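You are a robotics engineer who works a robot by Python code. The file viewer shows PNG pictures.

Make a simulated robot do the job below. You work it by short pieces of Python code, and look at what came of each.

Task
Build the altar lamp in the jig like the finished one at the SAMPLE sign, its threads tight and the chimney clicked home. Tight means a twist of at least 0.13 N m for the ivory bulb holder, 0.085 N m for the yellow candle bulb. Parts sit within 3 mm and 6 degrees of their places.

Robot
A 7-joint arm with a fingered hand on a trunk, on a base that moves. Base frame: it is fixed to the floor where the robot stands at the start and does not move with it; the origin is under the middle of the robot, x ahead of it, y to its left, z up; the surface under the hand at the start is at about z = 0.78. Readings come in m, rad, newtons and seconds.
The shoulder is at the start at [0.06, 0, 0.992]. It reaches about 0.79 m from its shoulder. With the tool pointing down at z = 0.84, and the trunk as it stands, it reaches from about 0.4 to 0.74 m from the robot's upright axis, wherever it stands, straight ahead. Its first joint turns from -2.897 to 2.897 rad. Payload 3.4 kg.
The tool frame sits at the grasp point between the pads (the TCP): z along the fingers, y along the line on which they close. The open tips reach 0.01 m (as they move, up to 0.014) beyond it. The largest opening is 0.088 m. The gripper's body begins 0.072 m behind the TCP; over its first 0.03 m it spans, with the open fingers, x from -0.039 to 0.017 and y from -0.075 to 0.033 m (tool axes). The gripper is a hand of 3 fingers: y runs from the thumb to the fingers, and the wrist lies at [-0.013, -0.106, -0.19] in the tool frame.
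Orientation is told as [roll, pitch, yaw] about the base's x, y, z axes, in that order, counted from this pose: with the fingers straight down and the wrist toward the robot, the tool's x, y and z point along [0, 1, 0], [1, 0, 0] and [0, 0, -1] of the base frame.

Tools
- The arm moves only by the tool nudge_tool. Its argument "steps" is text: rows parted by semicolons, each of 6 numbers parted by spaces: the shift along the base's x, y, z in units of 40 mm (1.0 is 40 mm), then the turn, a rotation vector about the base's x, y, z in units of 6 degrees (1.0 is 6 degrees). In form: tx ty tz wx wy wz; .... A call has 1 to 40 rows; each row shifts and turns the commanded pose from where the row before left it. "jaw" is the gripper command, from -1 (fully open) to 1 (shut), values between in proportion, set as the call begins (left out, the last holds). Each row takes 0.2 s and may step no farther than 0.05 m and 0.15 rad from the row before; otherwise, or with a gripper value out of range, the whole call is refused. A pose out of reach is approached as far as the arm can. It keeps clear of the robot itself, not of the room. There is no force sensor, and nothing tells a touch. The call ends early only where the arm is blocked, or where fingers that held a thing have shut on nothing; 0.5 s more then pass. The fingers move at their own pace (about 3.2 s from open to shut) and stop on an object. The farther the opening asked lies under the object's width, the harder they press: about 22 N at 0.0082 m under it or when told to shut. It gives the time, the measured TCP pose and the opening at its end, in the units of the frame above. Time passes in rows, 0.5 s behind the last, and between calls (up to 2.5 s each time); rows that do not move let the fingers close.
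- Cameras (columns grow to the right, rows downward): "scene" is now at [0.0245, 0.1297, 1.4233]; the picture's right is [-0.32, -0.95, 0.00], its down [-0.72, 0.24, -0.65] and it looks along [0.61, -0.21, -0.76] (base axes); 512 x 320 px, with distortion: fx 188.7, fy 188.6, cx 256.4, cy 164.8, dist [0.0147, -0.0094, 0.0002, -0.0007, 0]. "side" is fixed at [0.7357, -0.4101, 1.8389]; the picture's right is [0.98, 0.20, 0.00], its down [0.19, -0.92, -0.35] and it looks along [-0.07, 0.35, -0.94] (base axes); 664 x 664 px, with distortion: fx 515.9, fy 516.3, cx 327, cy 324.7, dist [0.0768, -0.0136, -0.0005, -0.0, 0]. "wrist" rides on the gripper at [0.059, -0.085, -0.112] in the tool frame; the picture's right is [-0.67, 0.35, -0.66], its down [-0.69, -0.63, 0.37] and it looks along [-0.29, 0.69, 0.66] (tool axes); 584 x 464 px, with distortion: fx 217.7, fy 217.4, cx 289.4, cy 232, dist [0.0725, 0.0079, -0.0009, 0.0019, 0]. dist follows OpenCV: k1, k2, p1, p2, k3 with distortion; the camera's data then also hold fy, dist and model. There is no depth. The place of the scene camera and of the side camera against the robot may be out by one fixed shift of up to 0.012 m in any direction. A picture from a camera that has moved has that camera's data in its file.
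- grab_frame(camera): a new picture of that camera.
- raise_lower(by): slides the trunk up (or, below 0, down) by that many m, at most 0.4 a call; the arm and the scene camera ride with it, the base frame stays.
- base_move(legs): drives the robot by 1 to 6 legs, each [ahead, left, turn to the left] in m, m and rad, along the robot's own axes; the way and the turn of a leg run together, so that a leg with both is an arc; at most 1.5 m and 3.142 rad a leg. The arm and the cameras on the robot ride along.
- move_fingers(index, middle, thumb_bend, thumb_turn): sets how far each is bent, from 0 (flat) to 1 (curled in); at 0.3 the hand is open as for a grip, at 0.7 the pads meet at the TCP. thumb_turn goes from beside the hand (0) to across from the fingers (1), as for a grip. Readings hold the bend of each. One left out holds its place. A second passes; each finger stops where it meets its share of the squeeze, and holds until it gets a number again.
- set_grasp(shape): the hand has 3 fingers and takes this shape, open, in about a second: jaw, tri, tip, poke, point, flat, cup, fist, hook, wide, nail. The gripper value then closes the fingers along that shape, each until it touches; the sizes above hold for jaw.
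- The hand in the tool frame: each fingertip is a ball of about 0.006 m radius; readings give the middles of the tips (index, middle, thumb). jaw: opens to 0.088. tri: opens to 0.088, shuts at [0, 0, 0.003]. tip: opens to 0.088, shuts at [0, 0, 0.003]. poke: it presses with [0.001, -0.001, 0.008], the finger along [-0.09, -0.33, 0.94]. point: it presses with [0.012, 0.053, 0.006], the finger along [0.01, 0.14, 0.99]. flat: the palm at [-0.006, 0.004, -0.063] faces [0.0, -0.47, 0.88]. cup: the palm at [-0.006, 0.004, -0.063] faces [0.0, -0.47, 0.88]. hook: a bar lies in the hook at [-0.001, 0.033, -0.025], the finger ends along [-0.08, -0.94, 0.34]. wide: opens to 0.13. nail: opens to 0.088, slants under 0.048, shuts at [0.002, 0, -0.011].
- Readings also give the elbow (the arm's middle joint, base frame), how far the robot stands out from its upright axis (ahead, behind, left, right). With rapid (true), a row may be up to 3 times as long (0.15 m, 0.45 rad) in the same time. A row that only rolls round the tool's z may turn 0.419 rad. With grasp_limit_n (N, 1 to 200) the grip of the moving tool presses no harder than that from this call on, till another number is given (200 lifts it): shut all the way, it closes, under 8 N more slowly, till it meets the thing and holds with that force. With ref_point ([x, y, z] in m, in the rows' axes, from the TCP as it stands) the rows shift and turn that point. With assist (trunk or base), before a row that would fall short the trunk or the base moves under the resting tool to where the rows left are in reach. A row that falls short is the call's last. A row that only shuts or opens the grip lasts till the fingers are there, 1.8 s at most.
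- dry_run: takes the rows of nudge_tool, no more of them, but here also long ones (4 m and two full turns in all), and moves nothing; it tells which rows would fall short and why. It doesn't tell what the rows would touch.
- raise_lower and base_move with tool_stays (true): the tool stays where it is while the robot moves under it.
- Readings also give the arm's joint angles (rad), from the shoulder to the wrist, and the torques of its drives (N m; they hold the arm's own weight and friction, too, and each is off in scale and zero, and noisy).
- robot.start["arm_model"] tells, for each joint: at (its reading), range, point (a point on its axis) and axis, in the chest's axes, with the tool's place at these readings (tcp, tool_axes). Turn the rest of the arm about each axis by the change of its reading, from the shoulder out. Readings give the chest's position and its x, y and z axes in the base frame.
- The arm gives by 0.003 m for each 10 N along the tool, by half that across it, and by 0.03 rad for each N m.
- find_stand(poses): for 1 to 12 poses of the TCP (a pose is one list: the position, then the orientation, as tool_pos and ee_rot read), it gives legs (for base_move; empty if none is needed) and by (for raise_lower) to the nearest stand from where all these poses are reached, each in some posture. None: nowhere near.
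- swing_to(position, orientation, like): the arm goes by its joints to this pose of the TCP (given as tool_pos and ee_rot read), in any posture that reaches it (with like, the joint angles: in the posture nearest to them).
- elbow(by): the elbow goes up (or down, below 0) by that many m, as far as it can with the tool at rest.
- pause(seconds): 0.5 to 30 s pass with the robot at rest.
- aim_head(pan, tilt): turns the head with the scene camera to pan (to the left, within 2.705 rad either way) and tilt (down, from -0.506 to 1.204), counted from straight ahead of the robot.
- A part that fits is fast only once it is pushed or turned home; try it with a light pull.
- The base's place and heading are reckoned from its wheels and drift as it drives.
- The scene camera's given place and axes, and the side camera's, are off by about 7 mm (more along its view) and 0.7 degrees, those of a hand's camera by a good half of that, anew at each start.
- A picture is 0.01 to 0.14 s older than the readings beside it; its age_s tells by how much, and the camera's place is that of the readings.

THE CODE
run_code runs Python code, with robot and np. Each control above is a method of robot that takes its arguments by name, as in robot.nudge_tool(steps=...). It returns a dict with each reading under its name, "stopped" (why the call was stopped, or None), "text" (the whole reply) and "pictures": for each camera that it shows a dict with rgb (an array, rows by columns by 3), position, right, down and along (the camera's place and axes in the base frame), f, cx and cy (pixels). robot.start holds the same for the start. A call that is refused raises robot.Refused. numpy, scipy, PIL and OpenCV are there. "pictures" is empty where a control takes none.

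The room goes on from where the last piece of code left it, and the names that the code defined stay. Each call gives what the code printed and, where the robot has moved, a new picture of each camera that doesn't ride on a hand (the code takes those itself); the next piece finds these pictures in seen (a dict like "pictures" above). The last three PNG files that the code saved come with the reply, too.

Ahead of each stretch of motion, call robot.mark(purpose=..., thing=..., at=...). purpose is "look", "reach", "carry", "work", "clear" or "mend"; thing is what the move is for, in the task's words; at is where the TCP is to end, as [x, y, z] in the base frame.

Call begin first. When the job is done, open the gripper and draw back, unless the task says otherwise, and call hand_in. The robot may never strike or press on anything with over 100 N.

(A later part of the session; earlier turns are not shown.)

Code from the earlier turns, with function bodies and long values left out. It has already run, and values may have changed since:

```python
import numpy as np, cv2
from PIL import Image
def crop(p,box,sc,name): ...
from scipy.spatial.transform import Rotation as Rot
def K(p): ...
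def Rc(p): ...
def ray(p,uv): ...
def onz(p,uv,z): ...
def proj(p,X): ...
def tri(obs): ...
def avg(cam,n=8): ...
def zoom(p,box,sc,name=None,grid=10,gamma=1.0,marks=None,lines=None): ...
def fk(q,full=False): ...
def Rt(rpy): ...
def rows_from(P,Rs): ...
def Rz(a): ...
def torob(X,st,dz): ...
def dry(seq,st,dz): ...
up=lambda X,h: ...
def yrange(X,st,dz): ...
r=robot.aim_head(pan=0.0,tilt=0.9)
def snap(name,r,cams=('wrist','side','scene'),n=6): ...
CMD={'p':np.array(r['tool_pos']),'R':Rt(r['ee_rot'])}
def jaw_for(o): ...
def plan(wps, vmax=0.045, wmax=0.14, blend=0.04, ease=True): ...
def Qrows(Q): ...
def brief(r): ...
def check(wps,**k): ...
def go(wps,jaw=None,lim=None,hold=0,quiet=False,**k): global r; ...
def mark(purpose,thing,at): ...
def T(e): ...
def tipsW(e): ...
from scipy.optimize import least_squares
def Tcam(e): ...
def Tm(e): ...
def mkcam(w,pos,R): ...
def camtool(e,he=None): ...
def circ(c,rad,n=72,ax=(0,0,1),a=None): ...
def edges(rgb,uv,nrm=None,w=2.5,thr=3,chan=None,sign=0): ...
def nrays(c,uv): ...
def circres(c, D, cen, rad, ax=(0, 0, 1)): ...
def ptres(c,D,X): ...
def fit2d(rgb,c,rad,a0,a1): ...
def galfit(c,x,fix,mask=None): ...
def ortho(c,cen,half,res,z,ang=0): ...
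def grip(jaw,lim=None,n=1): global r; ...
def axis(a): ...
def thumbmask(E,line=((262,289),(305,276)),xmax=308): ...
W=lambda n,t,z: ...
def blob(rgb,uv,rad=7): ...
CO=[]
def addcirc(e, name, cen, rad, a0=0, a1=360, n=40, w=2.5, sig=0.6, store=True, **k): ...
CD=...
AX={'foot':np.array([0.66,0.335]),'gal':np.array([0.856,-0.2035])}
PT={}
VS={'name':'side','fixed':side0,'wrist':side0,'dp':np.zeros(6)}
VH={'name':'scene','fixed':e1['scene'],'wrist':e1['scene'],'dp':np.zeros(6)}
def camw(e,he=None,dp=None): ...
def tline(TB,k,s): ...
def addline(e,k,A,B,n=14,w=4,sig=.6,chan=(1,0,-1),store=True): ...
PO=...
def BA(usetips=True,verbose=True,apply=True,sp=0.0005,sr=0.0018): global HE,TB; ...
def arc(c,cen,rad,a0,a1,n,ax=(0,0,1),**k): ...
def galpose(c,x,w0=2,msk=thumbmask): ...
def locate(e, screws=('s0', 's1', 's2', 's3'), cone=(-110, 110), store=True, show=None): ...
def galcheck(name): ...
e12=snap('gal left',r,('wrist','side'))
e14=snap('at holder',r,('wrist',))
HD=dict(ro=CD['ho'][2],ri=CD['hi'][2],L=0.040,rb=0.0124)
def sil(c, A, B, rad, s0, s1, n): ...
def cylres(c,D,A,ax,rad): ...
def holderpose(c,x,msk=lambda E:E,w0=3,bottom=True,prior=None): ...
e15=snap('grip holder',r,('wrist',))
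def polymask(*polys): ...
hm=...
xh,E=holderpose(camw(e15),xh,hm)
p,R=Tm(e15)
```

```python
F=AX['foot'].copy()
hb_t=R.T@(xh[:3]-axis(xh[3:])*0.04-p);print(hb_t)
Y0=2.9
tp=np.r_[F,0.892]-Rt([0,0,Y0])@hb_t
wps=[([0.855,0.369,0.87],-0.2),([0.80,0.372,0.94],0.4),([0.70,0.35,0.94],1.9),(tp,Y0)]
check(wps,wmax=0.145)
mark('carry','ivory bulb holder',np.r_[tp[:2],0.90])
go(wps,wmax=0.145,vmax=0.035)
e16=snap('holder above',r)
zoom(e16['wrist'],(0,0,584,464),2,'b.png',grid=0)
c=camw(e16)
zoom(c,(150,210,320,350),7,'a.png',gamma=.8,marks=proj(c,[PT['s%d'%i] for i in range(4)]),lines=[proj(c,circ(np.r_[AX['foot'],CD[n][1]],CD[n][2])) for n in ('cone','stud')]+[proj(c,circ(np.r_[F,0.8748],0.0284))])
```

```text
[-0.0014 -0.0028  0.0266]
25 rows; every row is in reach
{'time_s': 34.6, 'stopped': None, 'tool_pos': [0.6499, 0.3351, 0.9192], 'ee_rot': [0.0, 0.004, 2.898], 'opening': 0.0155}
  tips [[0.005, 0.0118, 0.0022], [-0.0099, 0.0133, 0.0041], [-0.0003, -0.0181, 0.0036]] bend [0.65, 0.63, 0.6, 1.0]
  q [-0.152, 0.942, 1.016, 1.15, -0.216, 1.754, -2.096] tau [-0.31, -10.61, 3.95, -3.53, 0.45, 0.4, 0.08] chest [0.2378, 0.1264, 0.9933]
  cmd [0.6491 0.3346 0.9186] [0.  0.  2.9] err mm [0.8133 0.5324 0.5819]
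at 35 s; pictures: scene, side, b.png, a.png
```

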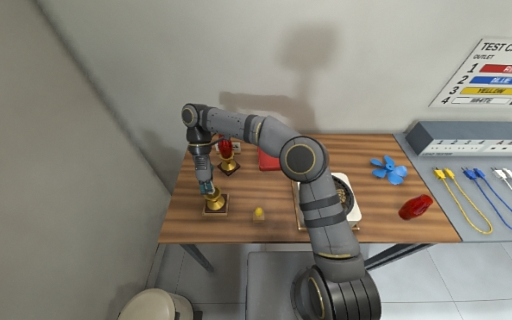

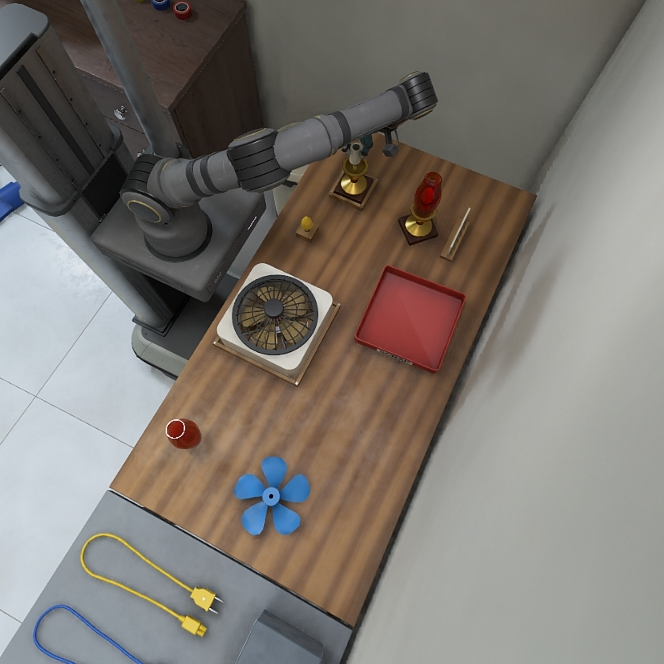

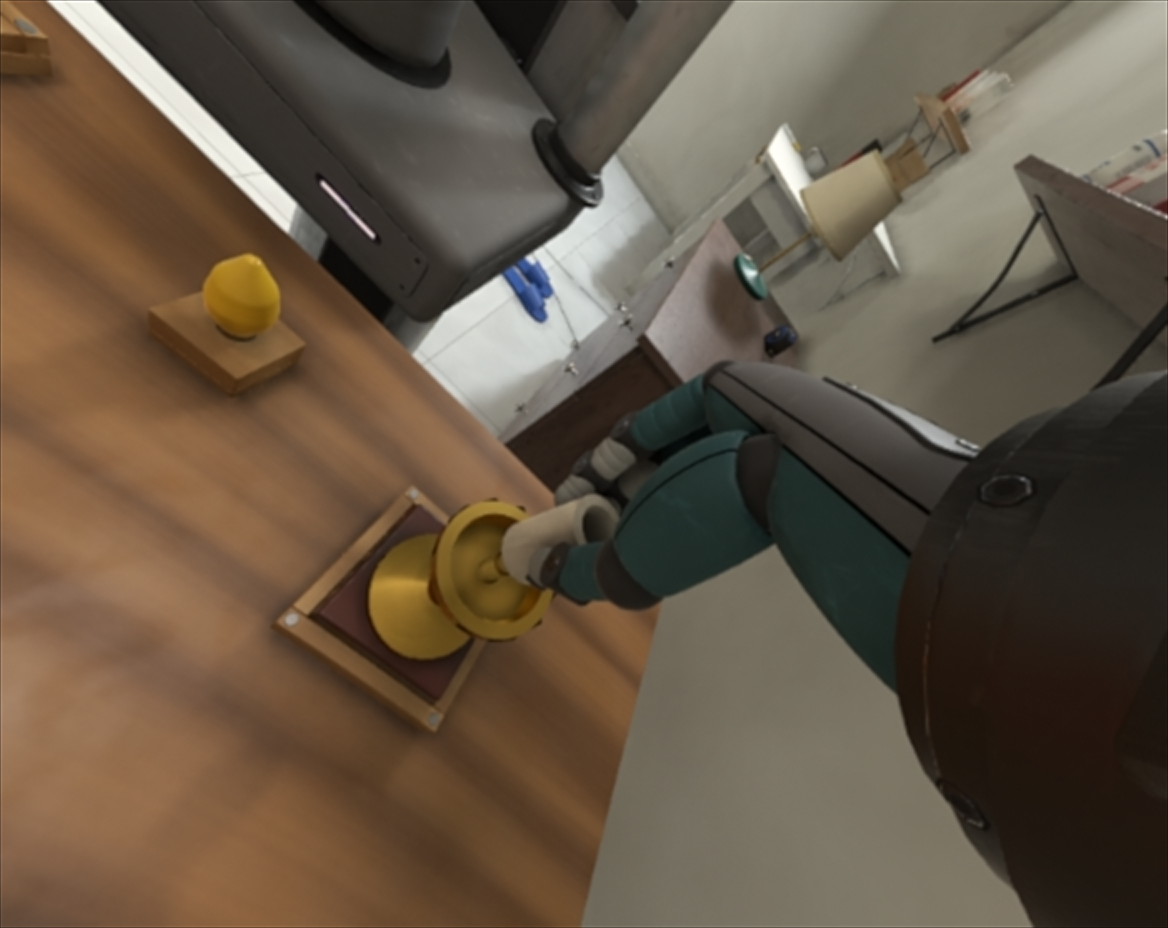

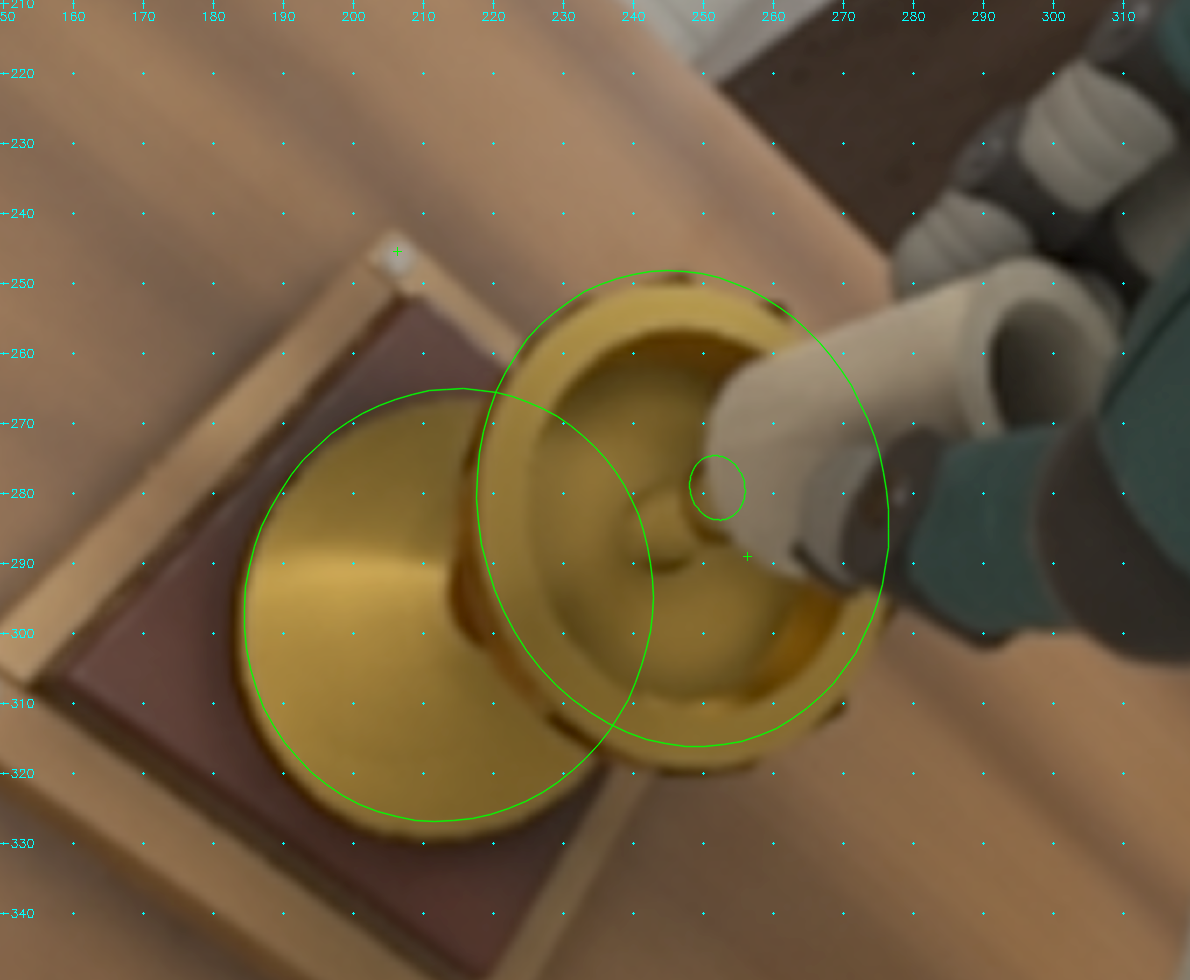

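```python
c=camw(e16)
for n,uv in (('s3',(206.3,246.3)),('s2',(145.7,309.5)),('s1',(216.7,360))):
    b=blob(c['rgb'],uv,5);print(n,b,b-proj(c,PT[n])[0]);PO.append((e16,n,b,.25))
addline(e16,0,(30,6),(140,111));addline(e16,0,(212,183),(272,241));addline(e16,3,(328,310),(291,460))
E=[addcirc(e16,'cone',np.r_[F,0.8097],0.0308,-90,80,chan=(1,1,-1),sign=-1,w=4)]
AX['gal2']=F.copy();CD.update(go2=('gal2',0.875,0.0284),gi2=('gal2',0.875,0.0228))
E+=[addcirc(e16,'go2',onz(c,(247,284),0.875),0.0284,-140,100,chan=(0,1,-.3),sign=-1,w=2.5),addcirc(e16,'gi2',onz(c,(247,284),0.875),0.0228,-140,100,chan=(1,1,1),sign=1,w=2.5)]
c12=camw(e12)
E12=[addcirc(e12,'go2',np.r_[F,0.875],0.0284,-190,80,chan=(0,1,-.3),sign=-1,w=2.5),addcirc(e12,'gi2',np.r_[F,0.875],0.0228,-190,90,chan=(1,1,1),sign=1,w=2.5),addcirc(e12,'stud',np.r_[F,0.878],0.004,-90,90,n=12,chan=(1,1,0),sign=-1,w=1.3,thr=2)]
BA()
a=zoom(c,(175,235,295,345),5,marks=np.vstack(E));b=zoom(c12,(155,245,275,355),5,marks=np.vstack(E12))
Image.fromarray(np.hstack([a,b])).save('a.png')
def Td(e):
    p,R=Tm(e);dp=e.get('dp',np.zeros(6));return p+dp[:3],Rot.from_rotvec(dp[3:]).as_matrix()@R
p,R=Td(e16);a0=R@[-0.04,0.02,-1]
xh,E=holderpose(camw(e16),np.r_[p+R@[-0.003,-0.002,-0.0134],a0[:2]/a0[2]],hm,w0=2)
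print('tcp',p,'in tool',R.T@(xh[:3]-p),R.T@axis(xh[3:]))
zoom(camw(e16),(235,215,335,315),9,'b.png',marks=E,gamma=.8)
```

```text
s3 [206.5519 246.2445] [0.2557 0.8233]
s2 [145.3299 309.1837] [-0.7205  2.0301]
s1 [216.6897 359.3019] [-0.0527  2.6921]
holder above 0 14 0.09 [array([0.4137, 0.1744]), array([0.4146, 0.2867])]
holder above 0 14 0.15 [array([0.4138, 0.3996]), array([0.4128, 0.5224])]
holder above 3 14 0.1 [array([0.432 , 0.6751]), array([0.612, 0.675])]
holder above cone [0.6541 0.3358 0.8097] 0.0308 40 0.08
holder above go2 [0.6541 0.3361 0.875 ] 0.0284 40 0.16
holder above gi2 [0.6559 0.3333 0.875 ] 0.0234 12 0.29
gal left go2 [0.6517 0.3355 0.875 ] 0.0282 34 0.24
gal left gi2 [0.652  0.3353 0.875 ] 0.0226 31 0.26
gal left stud [0.6527 0.3353 0.878 ] 0.0038 12 0.06
HE mm/mrad [-1.0457 -8.1823 -3.2068  0.5702  4.1826  3.6317] sd [0.3842 0.3927 0.9977 1.3989 1.1013 1.5675] cost 119.0525695313816 1624
table [ 0.4135  0.9419 -0.3364  0.6733 -0.2634  0.7801] [0.0006 0.0007 0.0013 0.0009 0.0011 0.0011]
   gal approach [ 0.1  0.5  0.5  1.  -0.8 -0.1]
   gal above [-0.4  0.2  0.   0.2  0.8 -0.2]
   side [ 7.7  4.   5.9 -4.5  1.9  0.6]
   above gal [ 0.  -0.2  0.  -0.1  0.2  0.1]
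   near gal [ 0.5  0.1  0.2 -0.5  0.  -0. ]
   at gal [-0.6  0.1 -0.2 -0.2  0.1  0. ]
   stand [-0.1  0.  -0.1 -0.4  1.4  0.8]
   scene [-4.8  6.7  4.4 -3.9 -7.4 -6.1]
   gal over [ 0.5  0.1  0.1  0.1 -0.4 -0.2]
   gal enter [-0.8 -0.9 -0.3 -0.9  0.3  0.2]
   gal seated [ 0.6 -0.   0.2 -0.2 -0.4  0.3]
   gal left [ 0.1 -0.3  0.1 -0.4 -0.9 -0.3]
   above holder [ 0.1  0.3  0.   0.6 -0.2  0.3]
   holder above [-0.2 -0.  -0.6 -1.7  0.5 -0.9]
   galc [ 0.8537 -0.2002  0.7933]
   htop [0.8569 0.3655 0.8205]
   s0 [0.6241 0.3858 0.7971]
   s1 [0.7029 0.3645 0.7971]
   s2 [0.6816 0.2857 0.7971]
   s3 [0.6029 0.307  0.7971]
   foot [0.653  0.3357] [0.0003 0.0003]
   gal [ 0.8535 -0.1997] [0.0006 0.0008]
   gal2 [0.6532 0.3359] [0.0003 0.0003]
   holder [0.857  0.3655] [0.0006 0.0005]
   sample [0.8205 0.2611] [0.0004 0.0005]
   collar [0.8606 0.014 ] [0.0011 0.0001]
   cone [0.8088 0.0308] [0.0011 0.0001]
   gh [0.7839 0.0052] [0.0016 0.0001]
   gi [0.7939 0.0228] [0.0015 0.0002]
   gi2 [0.8727 0.0231] [0.0011 0.0001]
   go [0.7939 0.0284] [0.0015 0.0002]
   go2 [0.8736 0.0284] [0.0011 0.0001]
   hb [0.7807 0.0123] [0.0014 0.0004]
   hi [0.8208 0.0084] [0.0011 0.0001]
   ho [0.8208 0.0127] [0.0011 0.0001]
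   scone [0.7981 0.0308] [0.0011 0.0001]
   stud [0.8776 0.0038] [0.0011 0.0001]
holder top [0.6517 0.3394 0.9312 0.0127 0.0677] bottom [0.6512 0.3367 0.8913] res 0.07 [13, 10, 16, 12]
tcp [0.6487 0.3365 0.9183] in tool [-0.0035 -0.0023 -0.0129] [-0.0665  0.0003 -0.9978]
at 35 s; pictures: a.png, b.png
```

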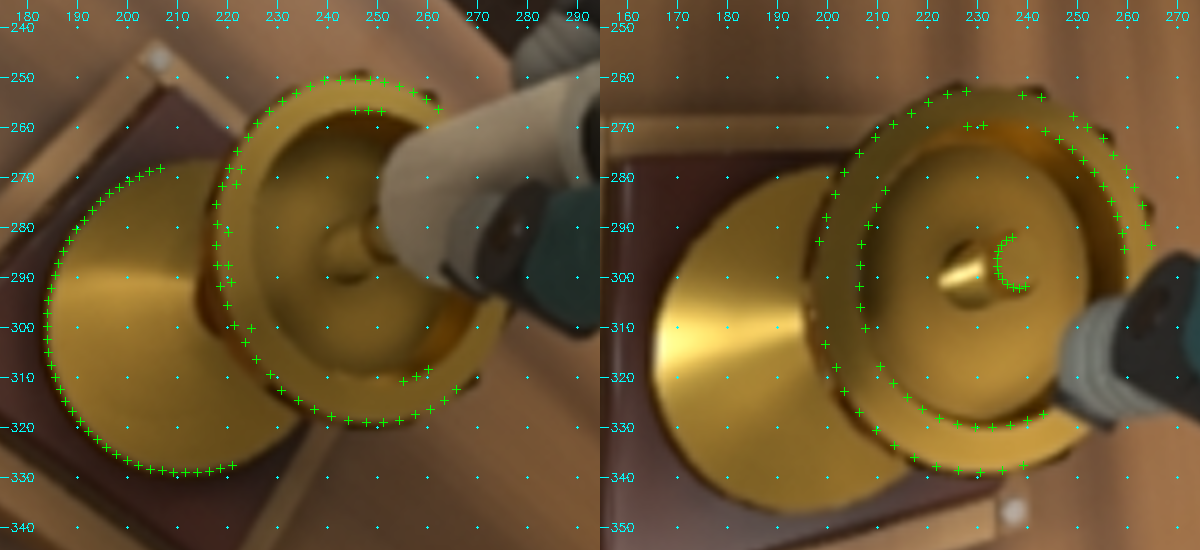

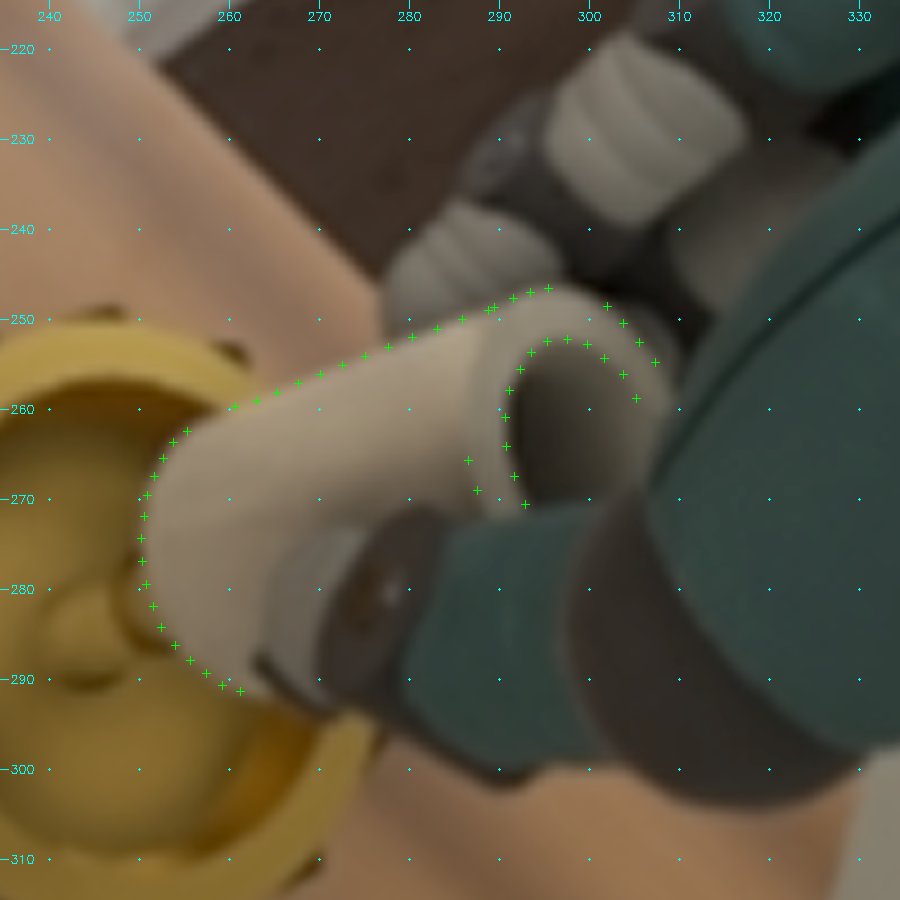

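```python
CO[:]=[o for o in CO if not(o[0] is e16 and o[1]=='gi2')]
BA(verbose=False);F=AX['foot'].copy()
p,R=Td(e16)
xh,E=holderpose(camw(e16),xh,hm,w0=2)
print('tcp',p,'in tool',R.T@(xh[:3]-p),R.T@axis(xh[3:]))
def hlines(c,xh):
    ax=axis(xh[3:]);return [proj(c,circ(xh[:3],0.0125,ax=ax)),proj(c,circ(xh[:3]-ax*.04,0.0125,ax=ax))]+[uv for uv,n in sil(c,xh[:3],xh[:3]-ax*.04,0.0125,0,1,3)]
def fixedcam(V,e,k):
    c=dict(camw(V));c['rgb']=e[k]['rgb'];return c
cs=fixedcam(VS,e16,'side');ch=fixedcam(VH,e16,'scene')
Image.fromarray(np.hstack([zoom(cs,(338,135,374,182),14,gamma=.8),zoom(cs,(338,135,374,182),14,gamma=.8,lines=hlines(cs,xh))])).save('a.png')
```

```text
HE mm/mrad [-0.9257 -8.0493 -3.2099  0.9804  3.9036  3.8349] sd [0.3852 0.3937 1.0024 1.3971 1.0971 1.5723] cost 68.34928486733864 1612
table [ 0.4135  0.942  -0.3366  0.6735 -0.2634  0.78  ] [0.0006 0.0007 0.0014 0.0009 0.0011 0.0012]
   foot [0.653  0.3358] [0.0003 0.0003]
   gal [ 0.8536 -0.1997] [0.0006 0.0008]
   gal2 [0.653 0.336] [0.0003 0.0003]
   holder [0.8571 0.3655] [0.0006 0.0005]
   sample [0.8205 0.2611] [0.0004 0.0005]
   collar [0.8606 0.014 ] [0.0011 0.0001]
   cone [0.8088 0.0308] [0.0011 0.0001]
   gh [0.7838 0.0052] [0.0016 0.0001]
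   gi [0.7939 0.0228] [0.0015 0.0002]
   gi2 [0.8738 0.0228] [0.0011 0.0001]
   go [0.7939 0.0284] [0.0015 0.0002]
   go2 [0.8736 0.0284] [0.0011 0.0001]
   hb [0.7806 0.0123] [0.0014 0.0004]
   hi [0.8207 0.0084] [0.0011 0.0001]
   ho [0.8208 0.0127] [0.0011 0.0001]
   scone [0.7981 0.0308] [0.0011 0.0001]
   stud [0.8777 0.0038] [0.0011 0.0001]
holder top [0.6516 0.3392 0.9312 0.0123 0.0668] bottom [0.6511 0.3366 0.8913] res 0.08 [13, 10, 16, 12]
tcp [0.6486 0.3365 0.9183] in tool [-0.0034 -0.0022 -0.0129] [-0.0661  0.0005 -0.9978]
at 35 s; pictures: a.png
```

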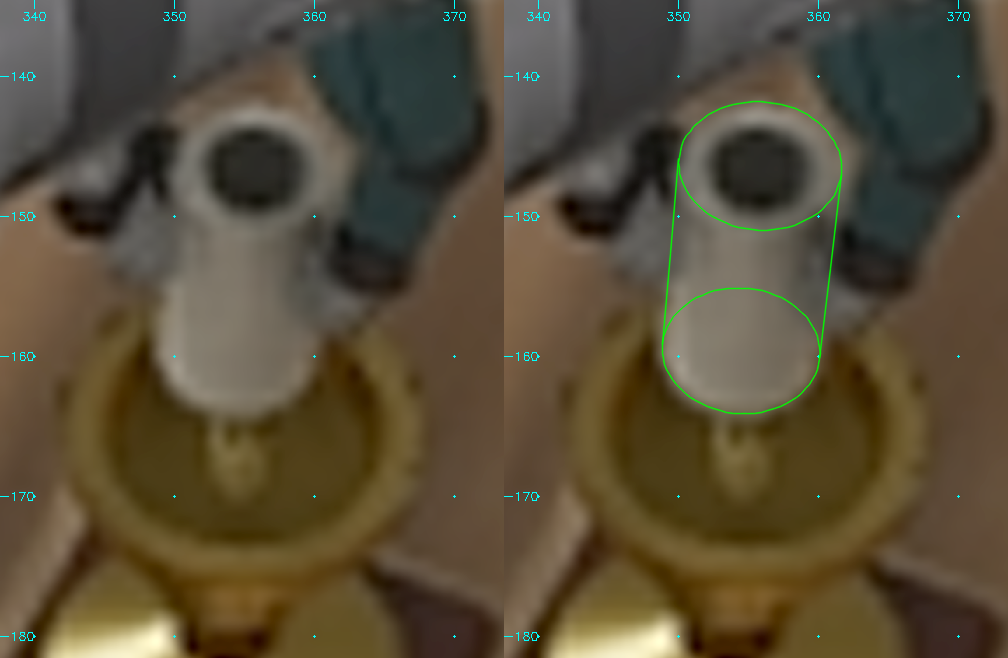

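```python
hb_t=R.T@(xh[:3]-axis(xh[3:])*0.04-p);print(hb_t,p-CMD['p'])
eul=[-0.06,0,Y0]
tp=np.r_[F,0.881]-Rt(eul)@hb_t-np.array([-0.0003,0.0012,0])
mark('carry','ivory bulb holder',np.r_[tp[:2],0.898])
go([(tp,eul)],vmax=0.006,wmax=0.04)
def holdercheck(name,screws=('s1','s2','s3'),cone=(-80,75),top=(-0.0034,-0.0022,-0.0129),a=(-0.066,0,-1),store=True,w0=2,bottom=True,msk=None):
    global xh,p,R
    e=snap(name,r,('wrist','side'))
    p,R=locate(e,screws,cone,store=store);a0=R@np.array(a)
    xh,E=holderpose(camw(e),np.r_[p+R@np.array(top),a0[:2]/a0[2]],msk or hm,w0=w0,bottom=bottom)
    print('tcp',p,'tcp-cmd',(p-CMD['p'])*1e3,'in tool',R.T@(xh[:3]-p),R.T@axis(xh[3:]));e['xh']=xh
    cs=fixedcam(VS,e,'side');c=camw(e)
    A=zoom(c,(185,225,325,335),6,marks=E,gamma=.8,lines=[proj(c,circ(np.r_[AX['foot'],CD['cone'][1]],CD['cone'][2]))])
    Bm=zoom(cs,(328,142,380,208),10,gamma=.8,lines=hlines(cs,xh)[:2])
    Image.fromarray(np.hstack([A,Bm])).save('a.png')
    return e
e17=holdercheck('holder over')
```

```text
[-0.0007 -0.0022  0.027 ] [-0.0004  0.0019 -0.0004]
{'time_s': 35.5, 'stopped': None, 'tool_pos': [0.6512, 0.333, 0.9071], 'ee_rot': [-0.057, 0.002, 2.9], 'opening': 0.0155}
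  tips [[0.005, 0.0118, 0.0022], [-0.0099, 0.0133, 0.0041], [-0.0003, -0.0181, 0.0036]] bend [0.65, 0.63, 0.6, 1.0]
  q [-0.096, 0.939, 1.031, 1.216, -0.208, 1.684, -2.147] tau [0.11, -11.03, 4.23, -3.07, 0.51, 0.24, 0.01] chest [0.2378, 0.1264, 0.9933]
  cmd [0.6506 0.3328 0.9079] [-0.06  0.    2.9 ] err mm [ 0.589   0.1737 -0.7718]
s1 [-0.9  0.5]; s2 [-1.7  0.1]; s3 [-0.9 -0.5]; 
locate dp [-0.5   1.01 -0.37  0.28  0.1  -0.09] cost 1.9 n 30
holder top [ 0.6525  0.3371  0.9199 -0.0005  0.0119] bottom [0.6525 0.3366 0.8799] res 0.09 [13, 11, 16, 12]
tcp [0.6499 0.3349 0.9069] tcp-cmd [-0.7205  2.0609 -0.9558] in tool [-0.0035 -0.002  -0.0128] [-0.0682  0.0011 -0.9977]
at 36 s; pictures: scene, side, a.png
```

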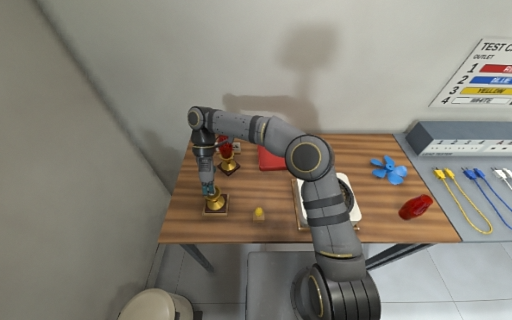

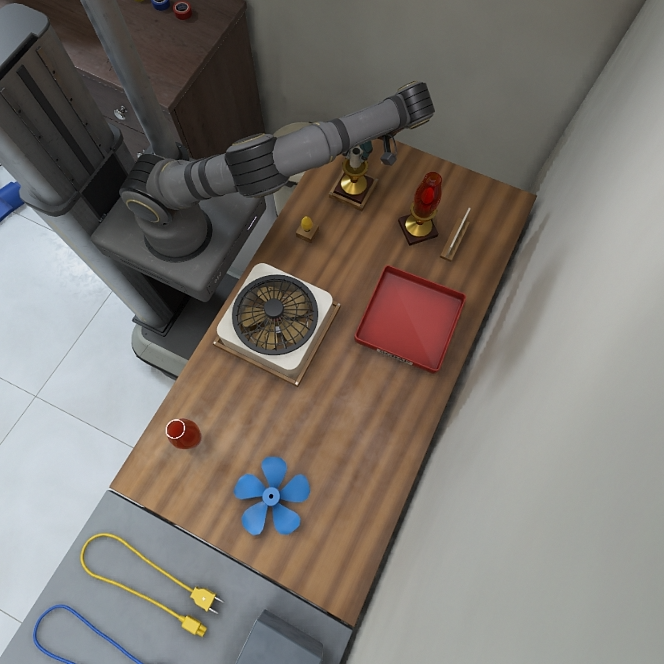

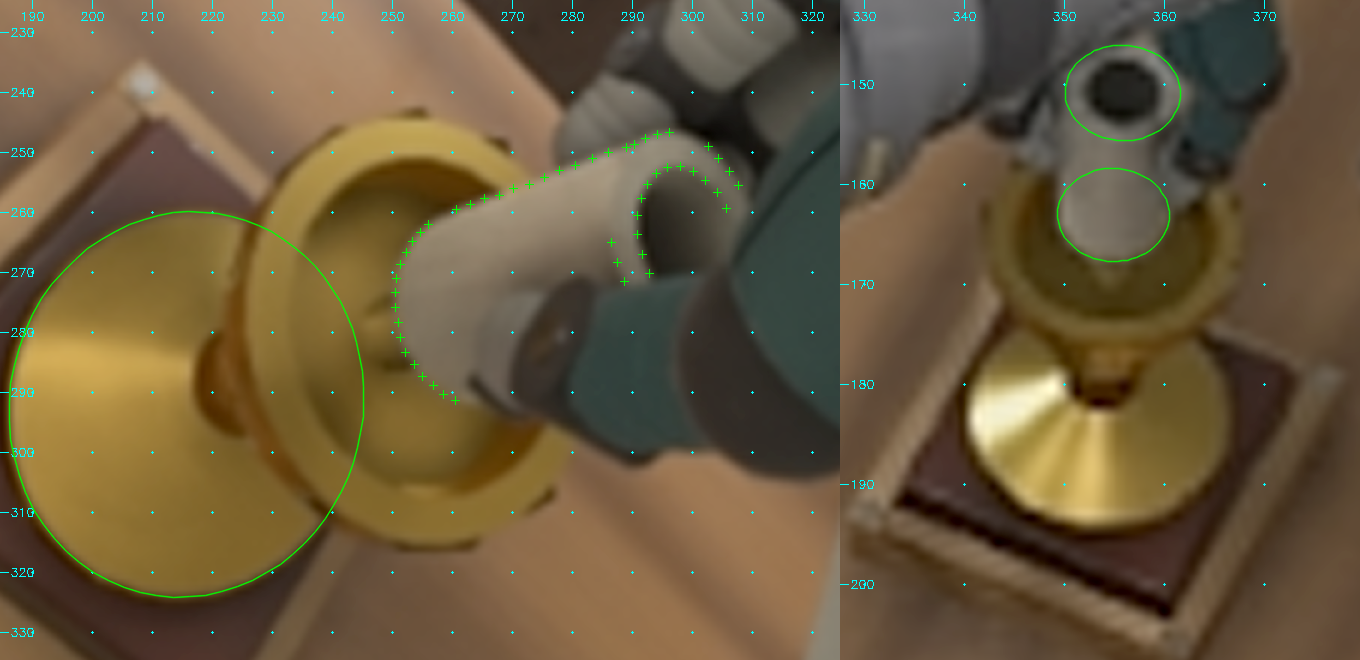

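```python
eul=[-0.065,0,Y0]
go([(CMD['p']+[0.0005,-0.0009,-0.0015],eul),(CMD['p']+[0.0005,-0.0009,-0.009],eul)],vmax=0.004,blend=0.001)
e18=holdercheck('holder enter')
```

```text
{'time_s': 36.7, 'stopped': None, 'tool_pos': [0.6519, 0.3319, 0.8971], 'ee_rot': [-0.065, 0.004, 2.899], 'opening': 0.0143}
  tips [[0.005, 0.0118, 0.0022], [-0.0099, 0.0133, 0.0041], [-0.0001, -0.018, 0.0022]] bend [0.65, 0.63, 0.61, 1.0]
  q [-0.089, 0.951, 1.026, 1.23, -0.215, 1.66, -2.161] tau [0.15, -10.24, 4.23, -2.94, 0.39, 0.12, -0.01] chest [0.2378, 0.1264, 0.9933]
  cmd [0.6511 0.3319 0.8989] [-0.065  0.     2.9  ] err mm [ 0.789  -0.0263 -1.7718]
s1 [-1.9  0.6]; s2 [-2.   0.3]; s3 [-1.2 -0.1]; 
locate dp [-0.59  1.09  0.45  0.49 -0.07  0.53] cost 2.4 n 30
holder top [ 0.6529  0.3365  0.9105 -0.0037  0.0139] bottom [0.6531 0.3359 0.8705] res 0.13 [13, 12, 17, 12]
tcp [0.651  0.3342 0.8978] tcp-cmd [-0.155   2.2543 -1.0421] in tool [-0.0035 -0.0014 -0.0124] [-0.0783  0.0027 -0.9969]
at 37 s; pictures: scene, side, a.png
```

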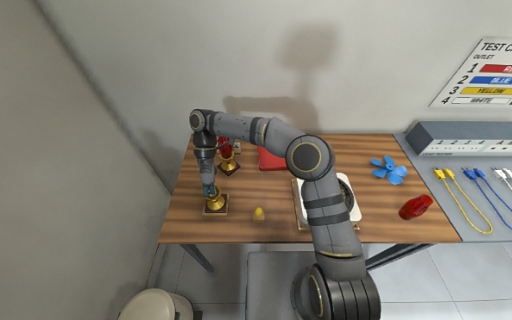

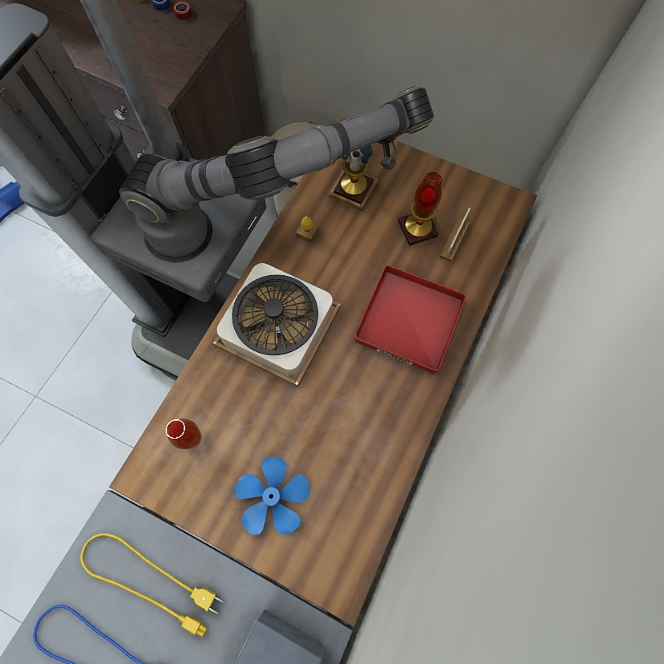

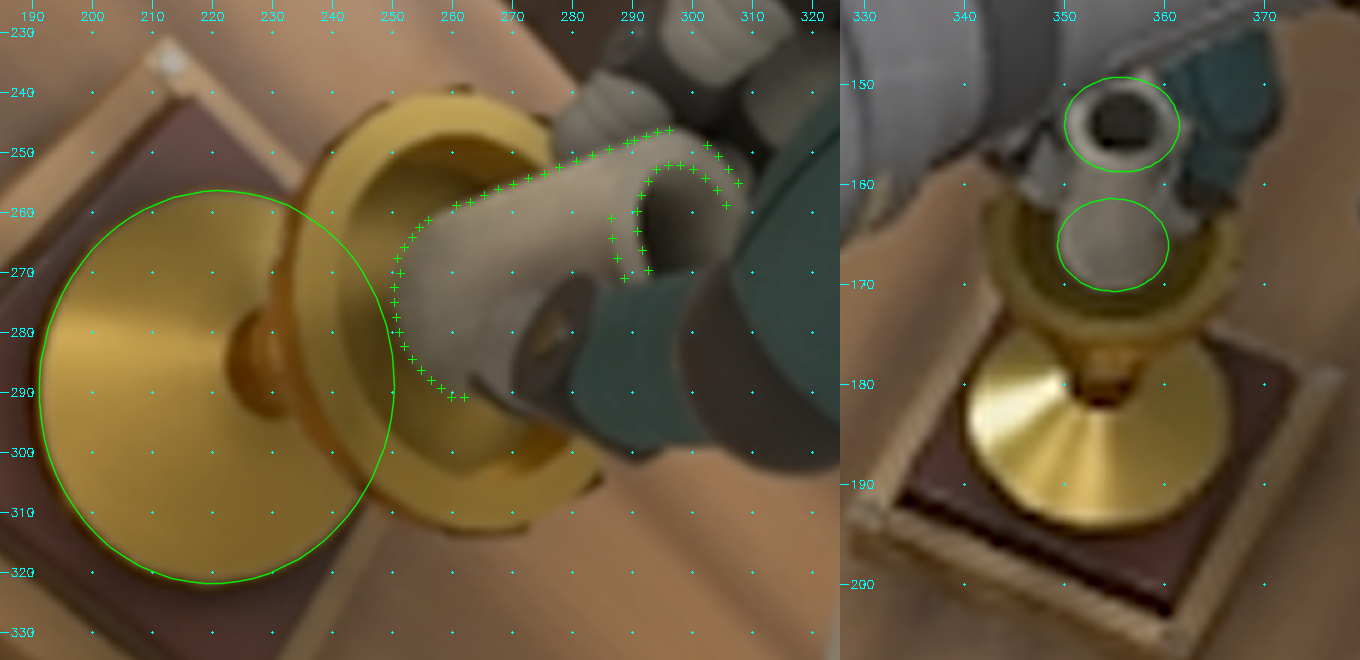

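```python
mark('work','ivory bulb holder',CMD['p']+[0,0,-0.004])
go([(CMD['p']+[0,-0.0002,-0.004],eul)],vmax=0.002)
e19=holdercheck('holder press')
def wrench(rr,ref):
    q=rr['joint angles'];pp,Rr,P,A=fk(q,True);Ch=np.array(rr['chest axes']).T
    J=np.vstack([Ch@np.cross(A,pp-P).T,Ch@A.T])
    return J
J=wrench(r,None);print(J[2],J[5])
```

```text
{'time_s': 38.1, 'stopped': None, 'tool_pos': [0.6504, 0.331, 0.8965], 'ee_rot': [-0.069, 0.002, 2.899], 'opening': 0.0154}
  tips [[0.0055, 0.0112, 0.0038], [-0.0098, 0.0134, 0.0041], [0.0005, -0.017, 0.0028]] bend [0.66, 0.64, 0.6, 1.0]
  q [-0.086, 0.951, 1.026, 1.237, -0.215, 1.655, -2.162] tau [-0.06, -9.54, 3.43, -2.56, 0.19, 0.03, 0.01] chest [0.2376, 0.1263, 0.9933]
  cmd [0.6511 0.3317 0.8949] [-0.065  0.     2.9  ] err mm [-0.711  -0.7263  1.6282]
s1 [-1.6  0.2]; s2 [-1.6 -0.3]; s3 [-0.9 -0.5]; 
locate dp [-0.22  0.99  0.24  0.58 -0.25  0.57] cost 2.7 n 30
holder top [ 0.6529  0.3356  0.9093 -0.0001  0.0033] bottom [0.6529 0.3355 0.8693] res 0.1 [13, 10, 16, 12]
tcp [0.6504 0.3335 0.8959] tcp-cmd [-0.7213  1.8022  1.0041] in tool [-0.0036 -0.0019 -0.0132] [-0.0718 -0.0018 -0.9974]
[-0.     -0.3114  0.2263 -0.1696  0.0889  0.0549  0.0056] [-1.     -0.0005  0.5805  0.6961 -0.2091  0.5336 -0.799 ]
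at 38 s; pictures: scene, side, a.png
```

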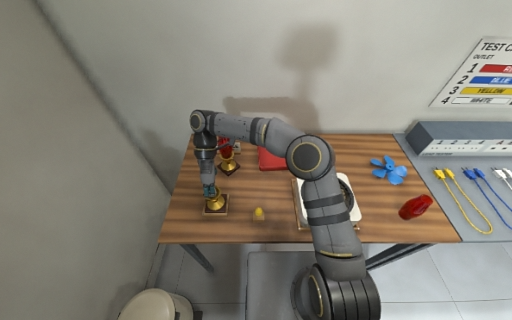

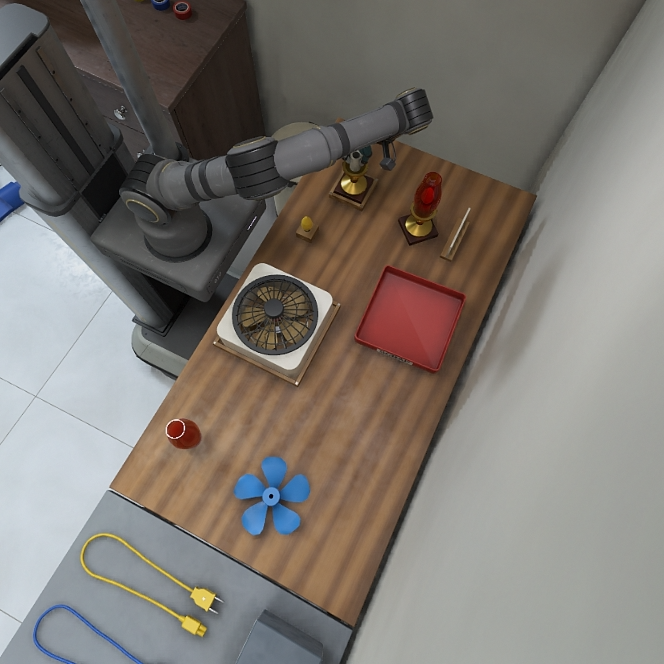

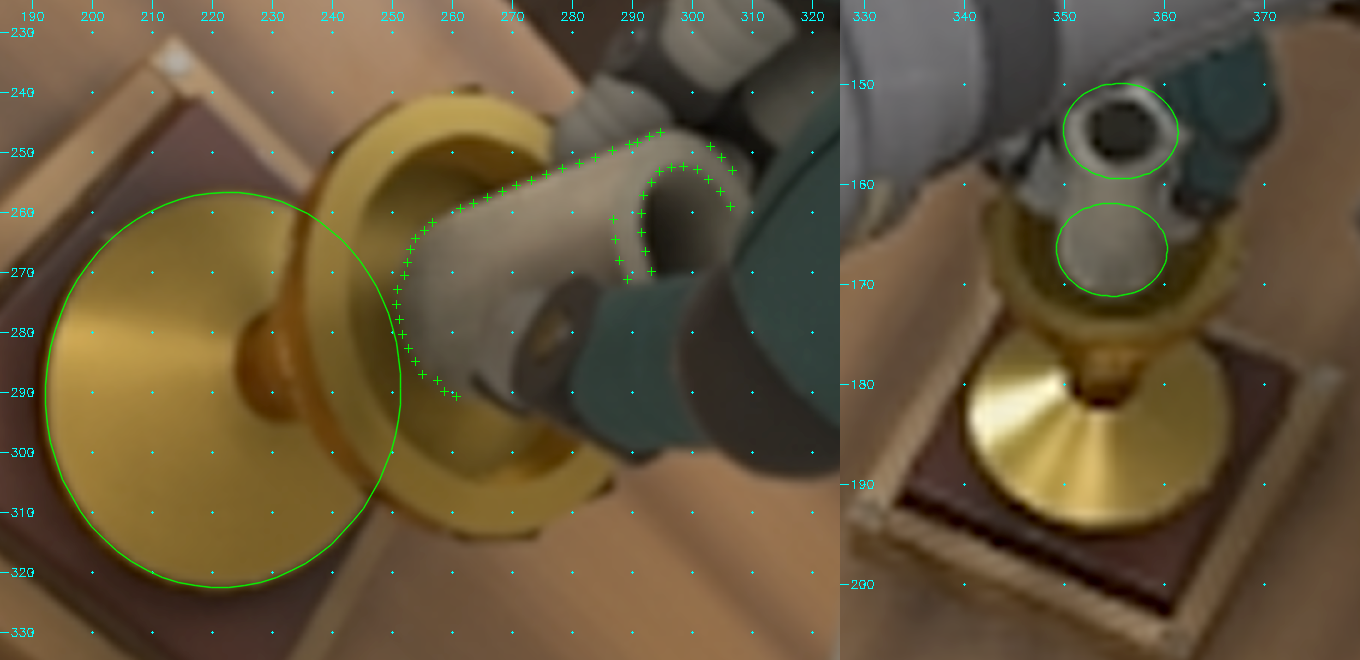

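```python
def turn(dy,dz,g,piv1=None,rp1=None,w=0.14,jaw=None,lim=None,hold=0,dry=False):
    global r
    e0=CMD['e'].copy();piv0=CMD['p']+Rt(e0)@g
    piv1=piv0+[0,0,dz] if piv1 is None else np.r_[piv1[:2],piv0[2]+dz]
    e1_=e0+[0,0,dy]
    if rp1 is not None: e1_[:2]=rp1
    n=max(1,int(np.ceil(abs(dy)/w)))
    while True:
        v=np.ones(n)
        if n>=3: v[0]=v[-1]=.5
        if abs(dy)/v.sum()<=w: break
        n+=1
    s=np.r_[0,np.cumsum(v)]/v.sum();s=np.r_[s,np.ones(hold)]
    Q=np.array([np.r_[piv0+(piv1-piv0)*t-Rt(e0+(e1_-e0)*t)@g,e0+(e1_-e0)*t] for t in s])
    st=Qrows(Q);d=robot.dry_run(steps=st)
    if dry: print(n,d['text'].split('\n')[0]);return
    if 'would fall short' in d: raise Exception(d['text'])
    kw={}
    if jaw is not None: kw['jaw']=jaw
    if lim is not None: kw['grasp_limit_n']=lim
    r=robot.nudge_tool(steps=st,**kw)
    CMD['p']=Q[-1,:3].copy();CMD['e']=Q[-1,3:].copy();CMD['R']=Rt(Q[-1,3:]);brief(r);print('  pivot',piv1)
g=np.array([-0.0025,-0.0019,0.003])
print(CMD['p']+Rt(CMD['e'])@g,F)
turn(-5.2,-0.002,g,dry=True)
mark('work','ivory bulb holder',np.r_[F,0.893])
turn(-1.7,-0.0008,g,piv1=F-[0.0002,0.0003],rp1=[-0.068,0],w=0.12)
e20=holdercheck('holder turn1',screws=('s0','s2','s3'),top=(-0.0036,-0.0019,-0.0132),store=False)
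```

```text
[0.6536 0.3339 0.892 ] [0.653  0.3358]
39 every row is in reach
{'time_s': 41.9, 'stopped': None, 'tool_pos': [0.6506, 0.3379, 0.8953], 'ee_rot': [-0.066, 0.0, 1.201], 'opening': 0.0159}
  tips [[0.0055, 0.0112, 0.0038], [-0.0093, 0.0123, 0.0025], [0.0005, -0.017, 0.0028]] bend [0.66, 0.64, 0.6, 1.0]
  q [0.321, 0.278, 1.047, 2.063, 0.396, 0.466, -1.15] tau [0.31, -4.52, 0.69, -3.02, -0.06, -0.33, 0.01] chest [0.2371, 0.1263, 0.9933]
  cmd [0.651  0.3382 0.8941] [-0.068  0.     1.2  ] err mm [-0.4036 -0.3262  1.2363]
  pivot [0.6528 0.3355 0.8912]
s0 [-0.1  0. ]; s2 [-0.3  0.5]; s3 [-0.4  0.2]; 
locate dp [ 0.11  0.3  -0.15 -0.07 -0.32  0.51] cost 0.9 n 30
holder top [ 0.6533  0.3358  0.9088  0.008  -0.002 ] bottom [0.653  0.3359 0.8688] res 0.09 [13, 7, 16, 12]
tcp [0.6513 0.3385 0.8952] tcp-cmd [0.2958 0.2653 1.1079] in tool [-0.0037 -0.0018 -0.0134] [-0.0731  0.0008 -0.9973]
at 42 s; pictures: scene, side, a.png
```

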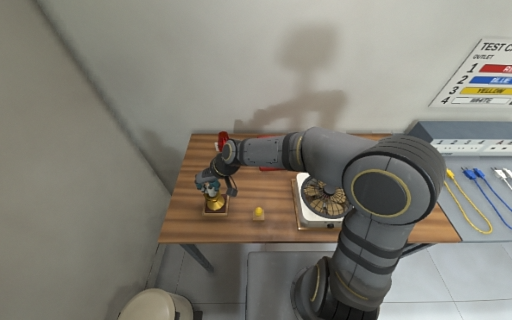

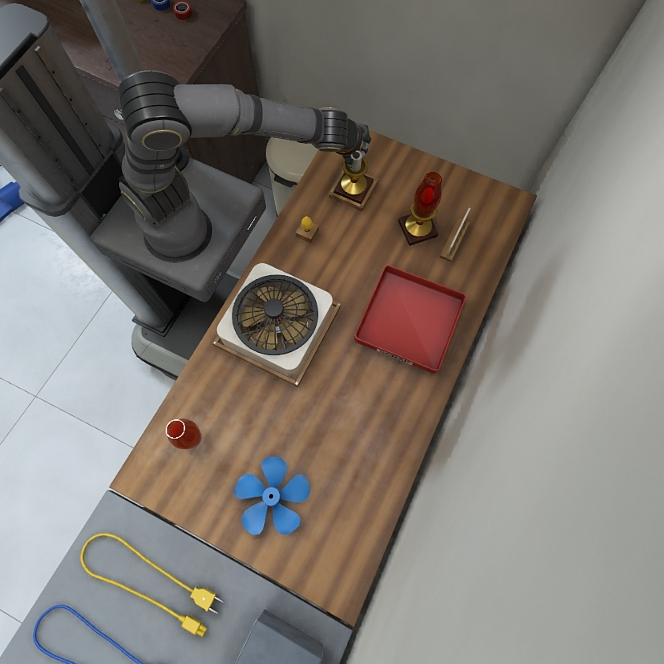

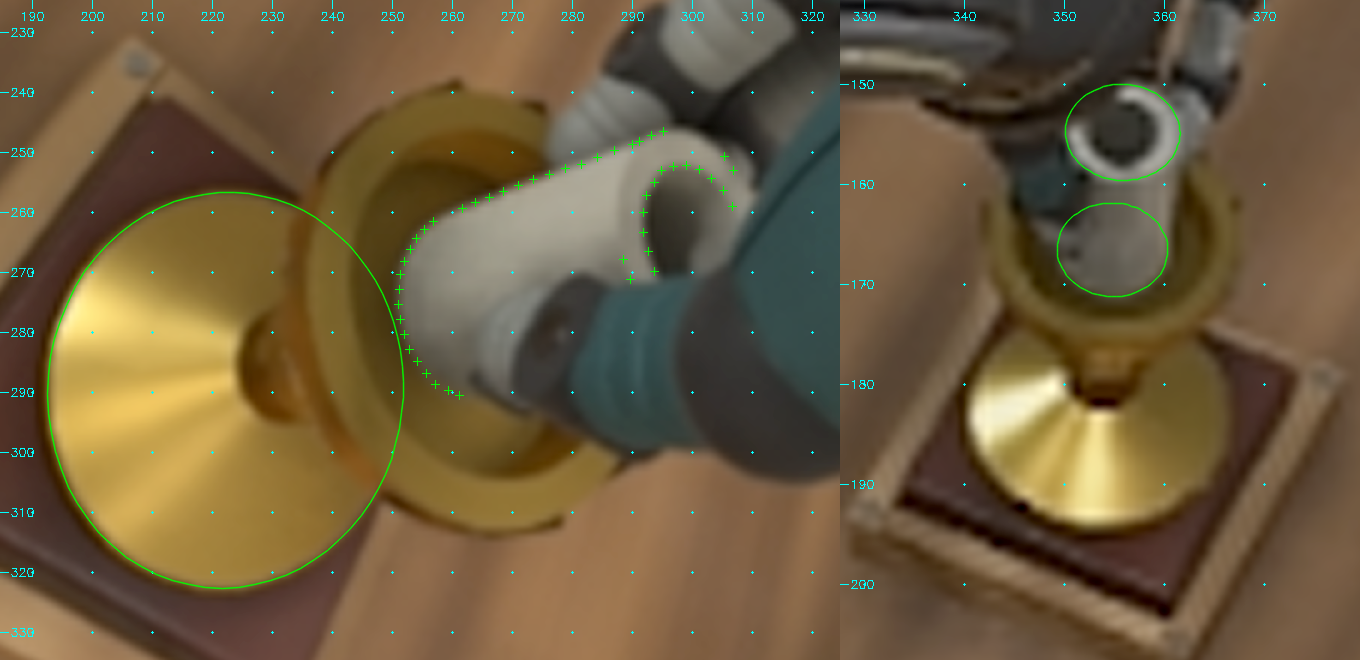

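```python
turn(-3.5,-0.0016,g,piv1=F-[0.0002,0.0003],rp1=[-0.07,0],w=0.13)
e21=holdercheck('holder turn2',screws=('s0','s1','s2'),top=(-0.0036,-0.0019,-0.0132),store=False)
print(T(e21)[0]-p,Tcam(e21)[0]-p)
```

```text
{'time_s': 48.0, 'stopped': None, 'tool_pos': [0.6541, 0.3329, 0.8936], 'ee_rot': [-0.065, 0.004, -2.296], 'opening': 0.0158}
  tips [[0.0055, 0.0112, 0.0038], [-0.0088, 0.0128, 0.0031], [0.0005, -0.0165, 0.0022]] bend [0.66, 0.64, 0.6, 1.0]
  q [-0.798, 0.829, 0.133, 1.04, -0.169, 1.92, 2.929] tau [-1.4, -8.03, 1.88, -2.5, 0.95, -0.35, -0.08] chest [0.2379, 0.1268, 0.9923]
  cmd [0.6536 0.3323 0.8925] [-0.07  0.   -2.3 ] err mm [0.52   0.6406 1.1417]
  pivot [0.6528 0.3355 0.8896]
s0 [-0.3  1.3]; s1 [-0.6  1.4]; s2 [-0.4  1. ]; 
locate dp [ 0.06 -0.89  0.3  -0.26  0.26  0.26] cost 2.8 n 30
holder top [0.6523 0.3354 0.9078 0.0014 0.0104] bottom [0.6523 0.3349 0.8678] res 0.09 [13, 11, 16, 12]
tcp [0.6535 0.3328 0.8941] tcp-cmd [-0.0596  0.5474  1.6276] in tool [-0.0035 -0.0012 -0.0135] [-0.0707 -0.0122 -0.9974]
[ 0.0006  0.0001 -0.0005] [-0.0007  0.0017 -0.0001]
at 48 s; pictures: scene, side, a.png
```

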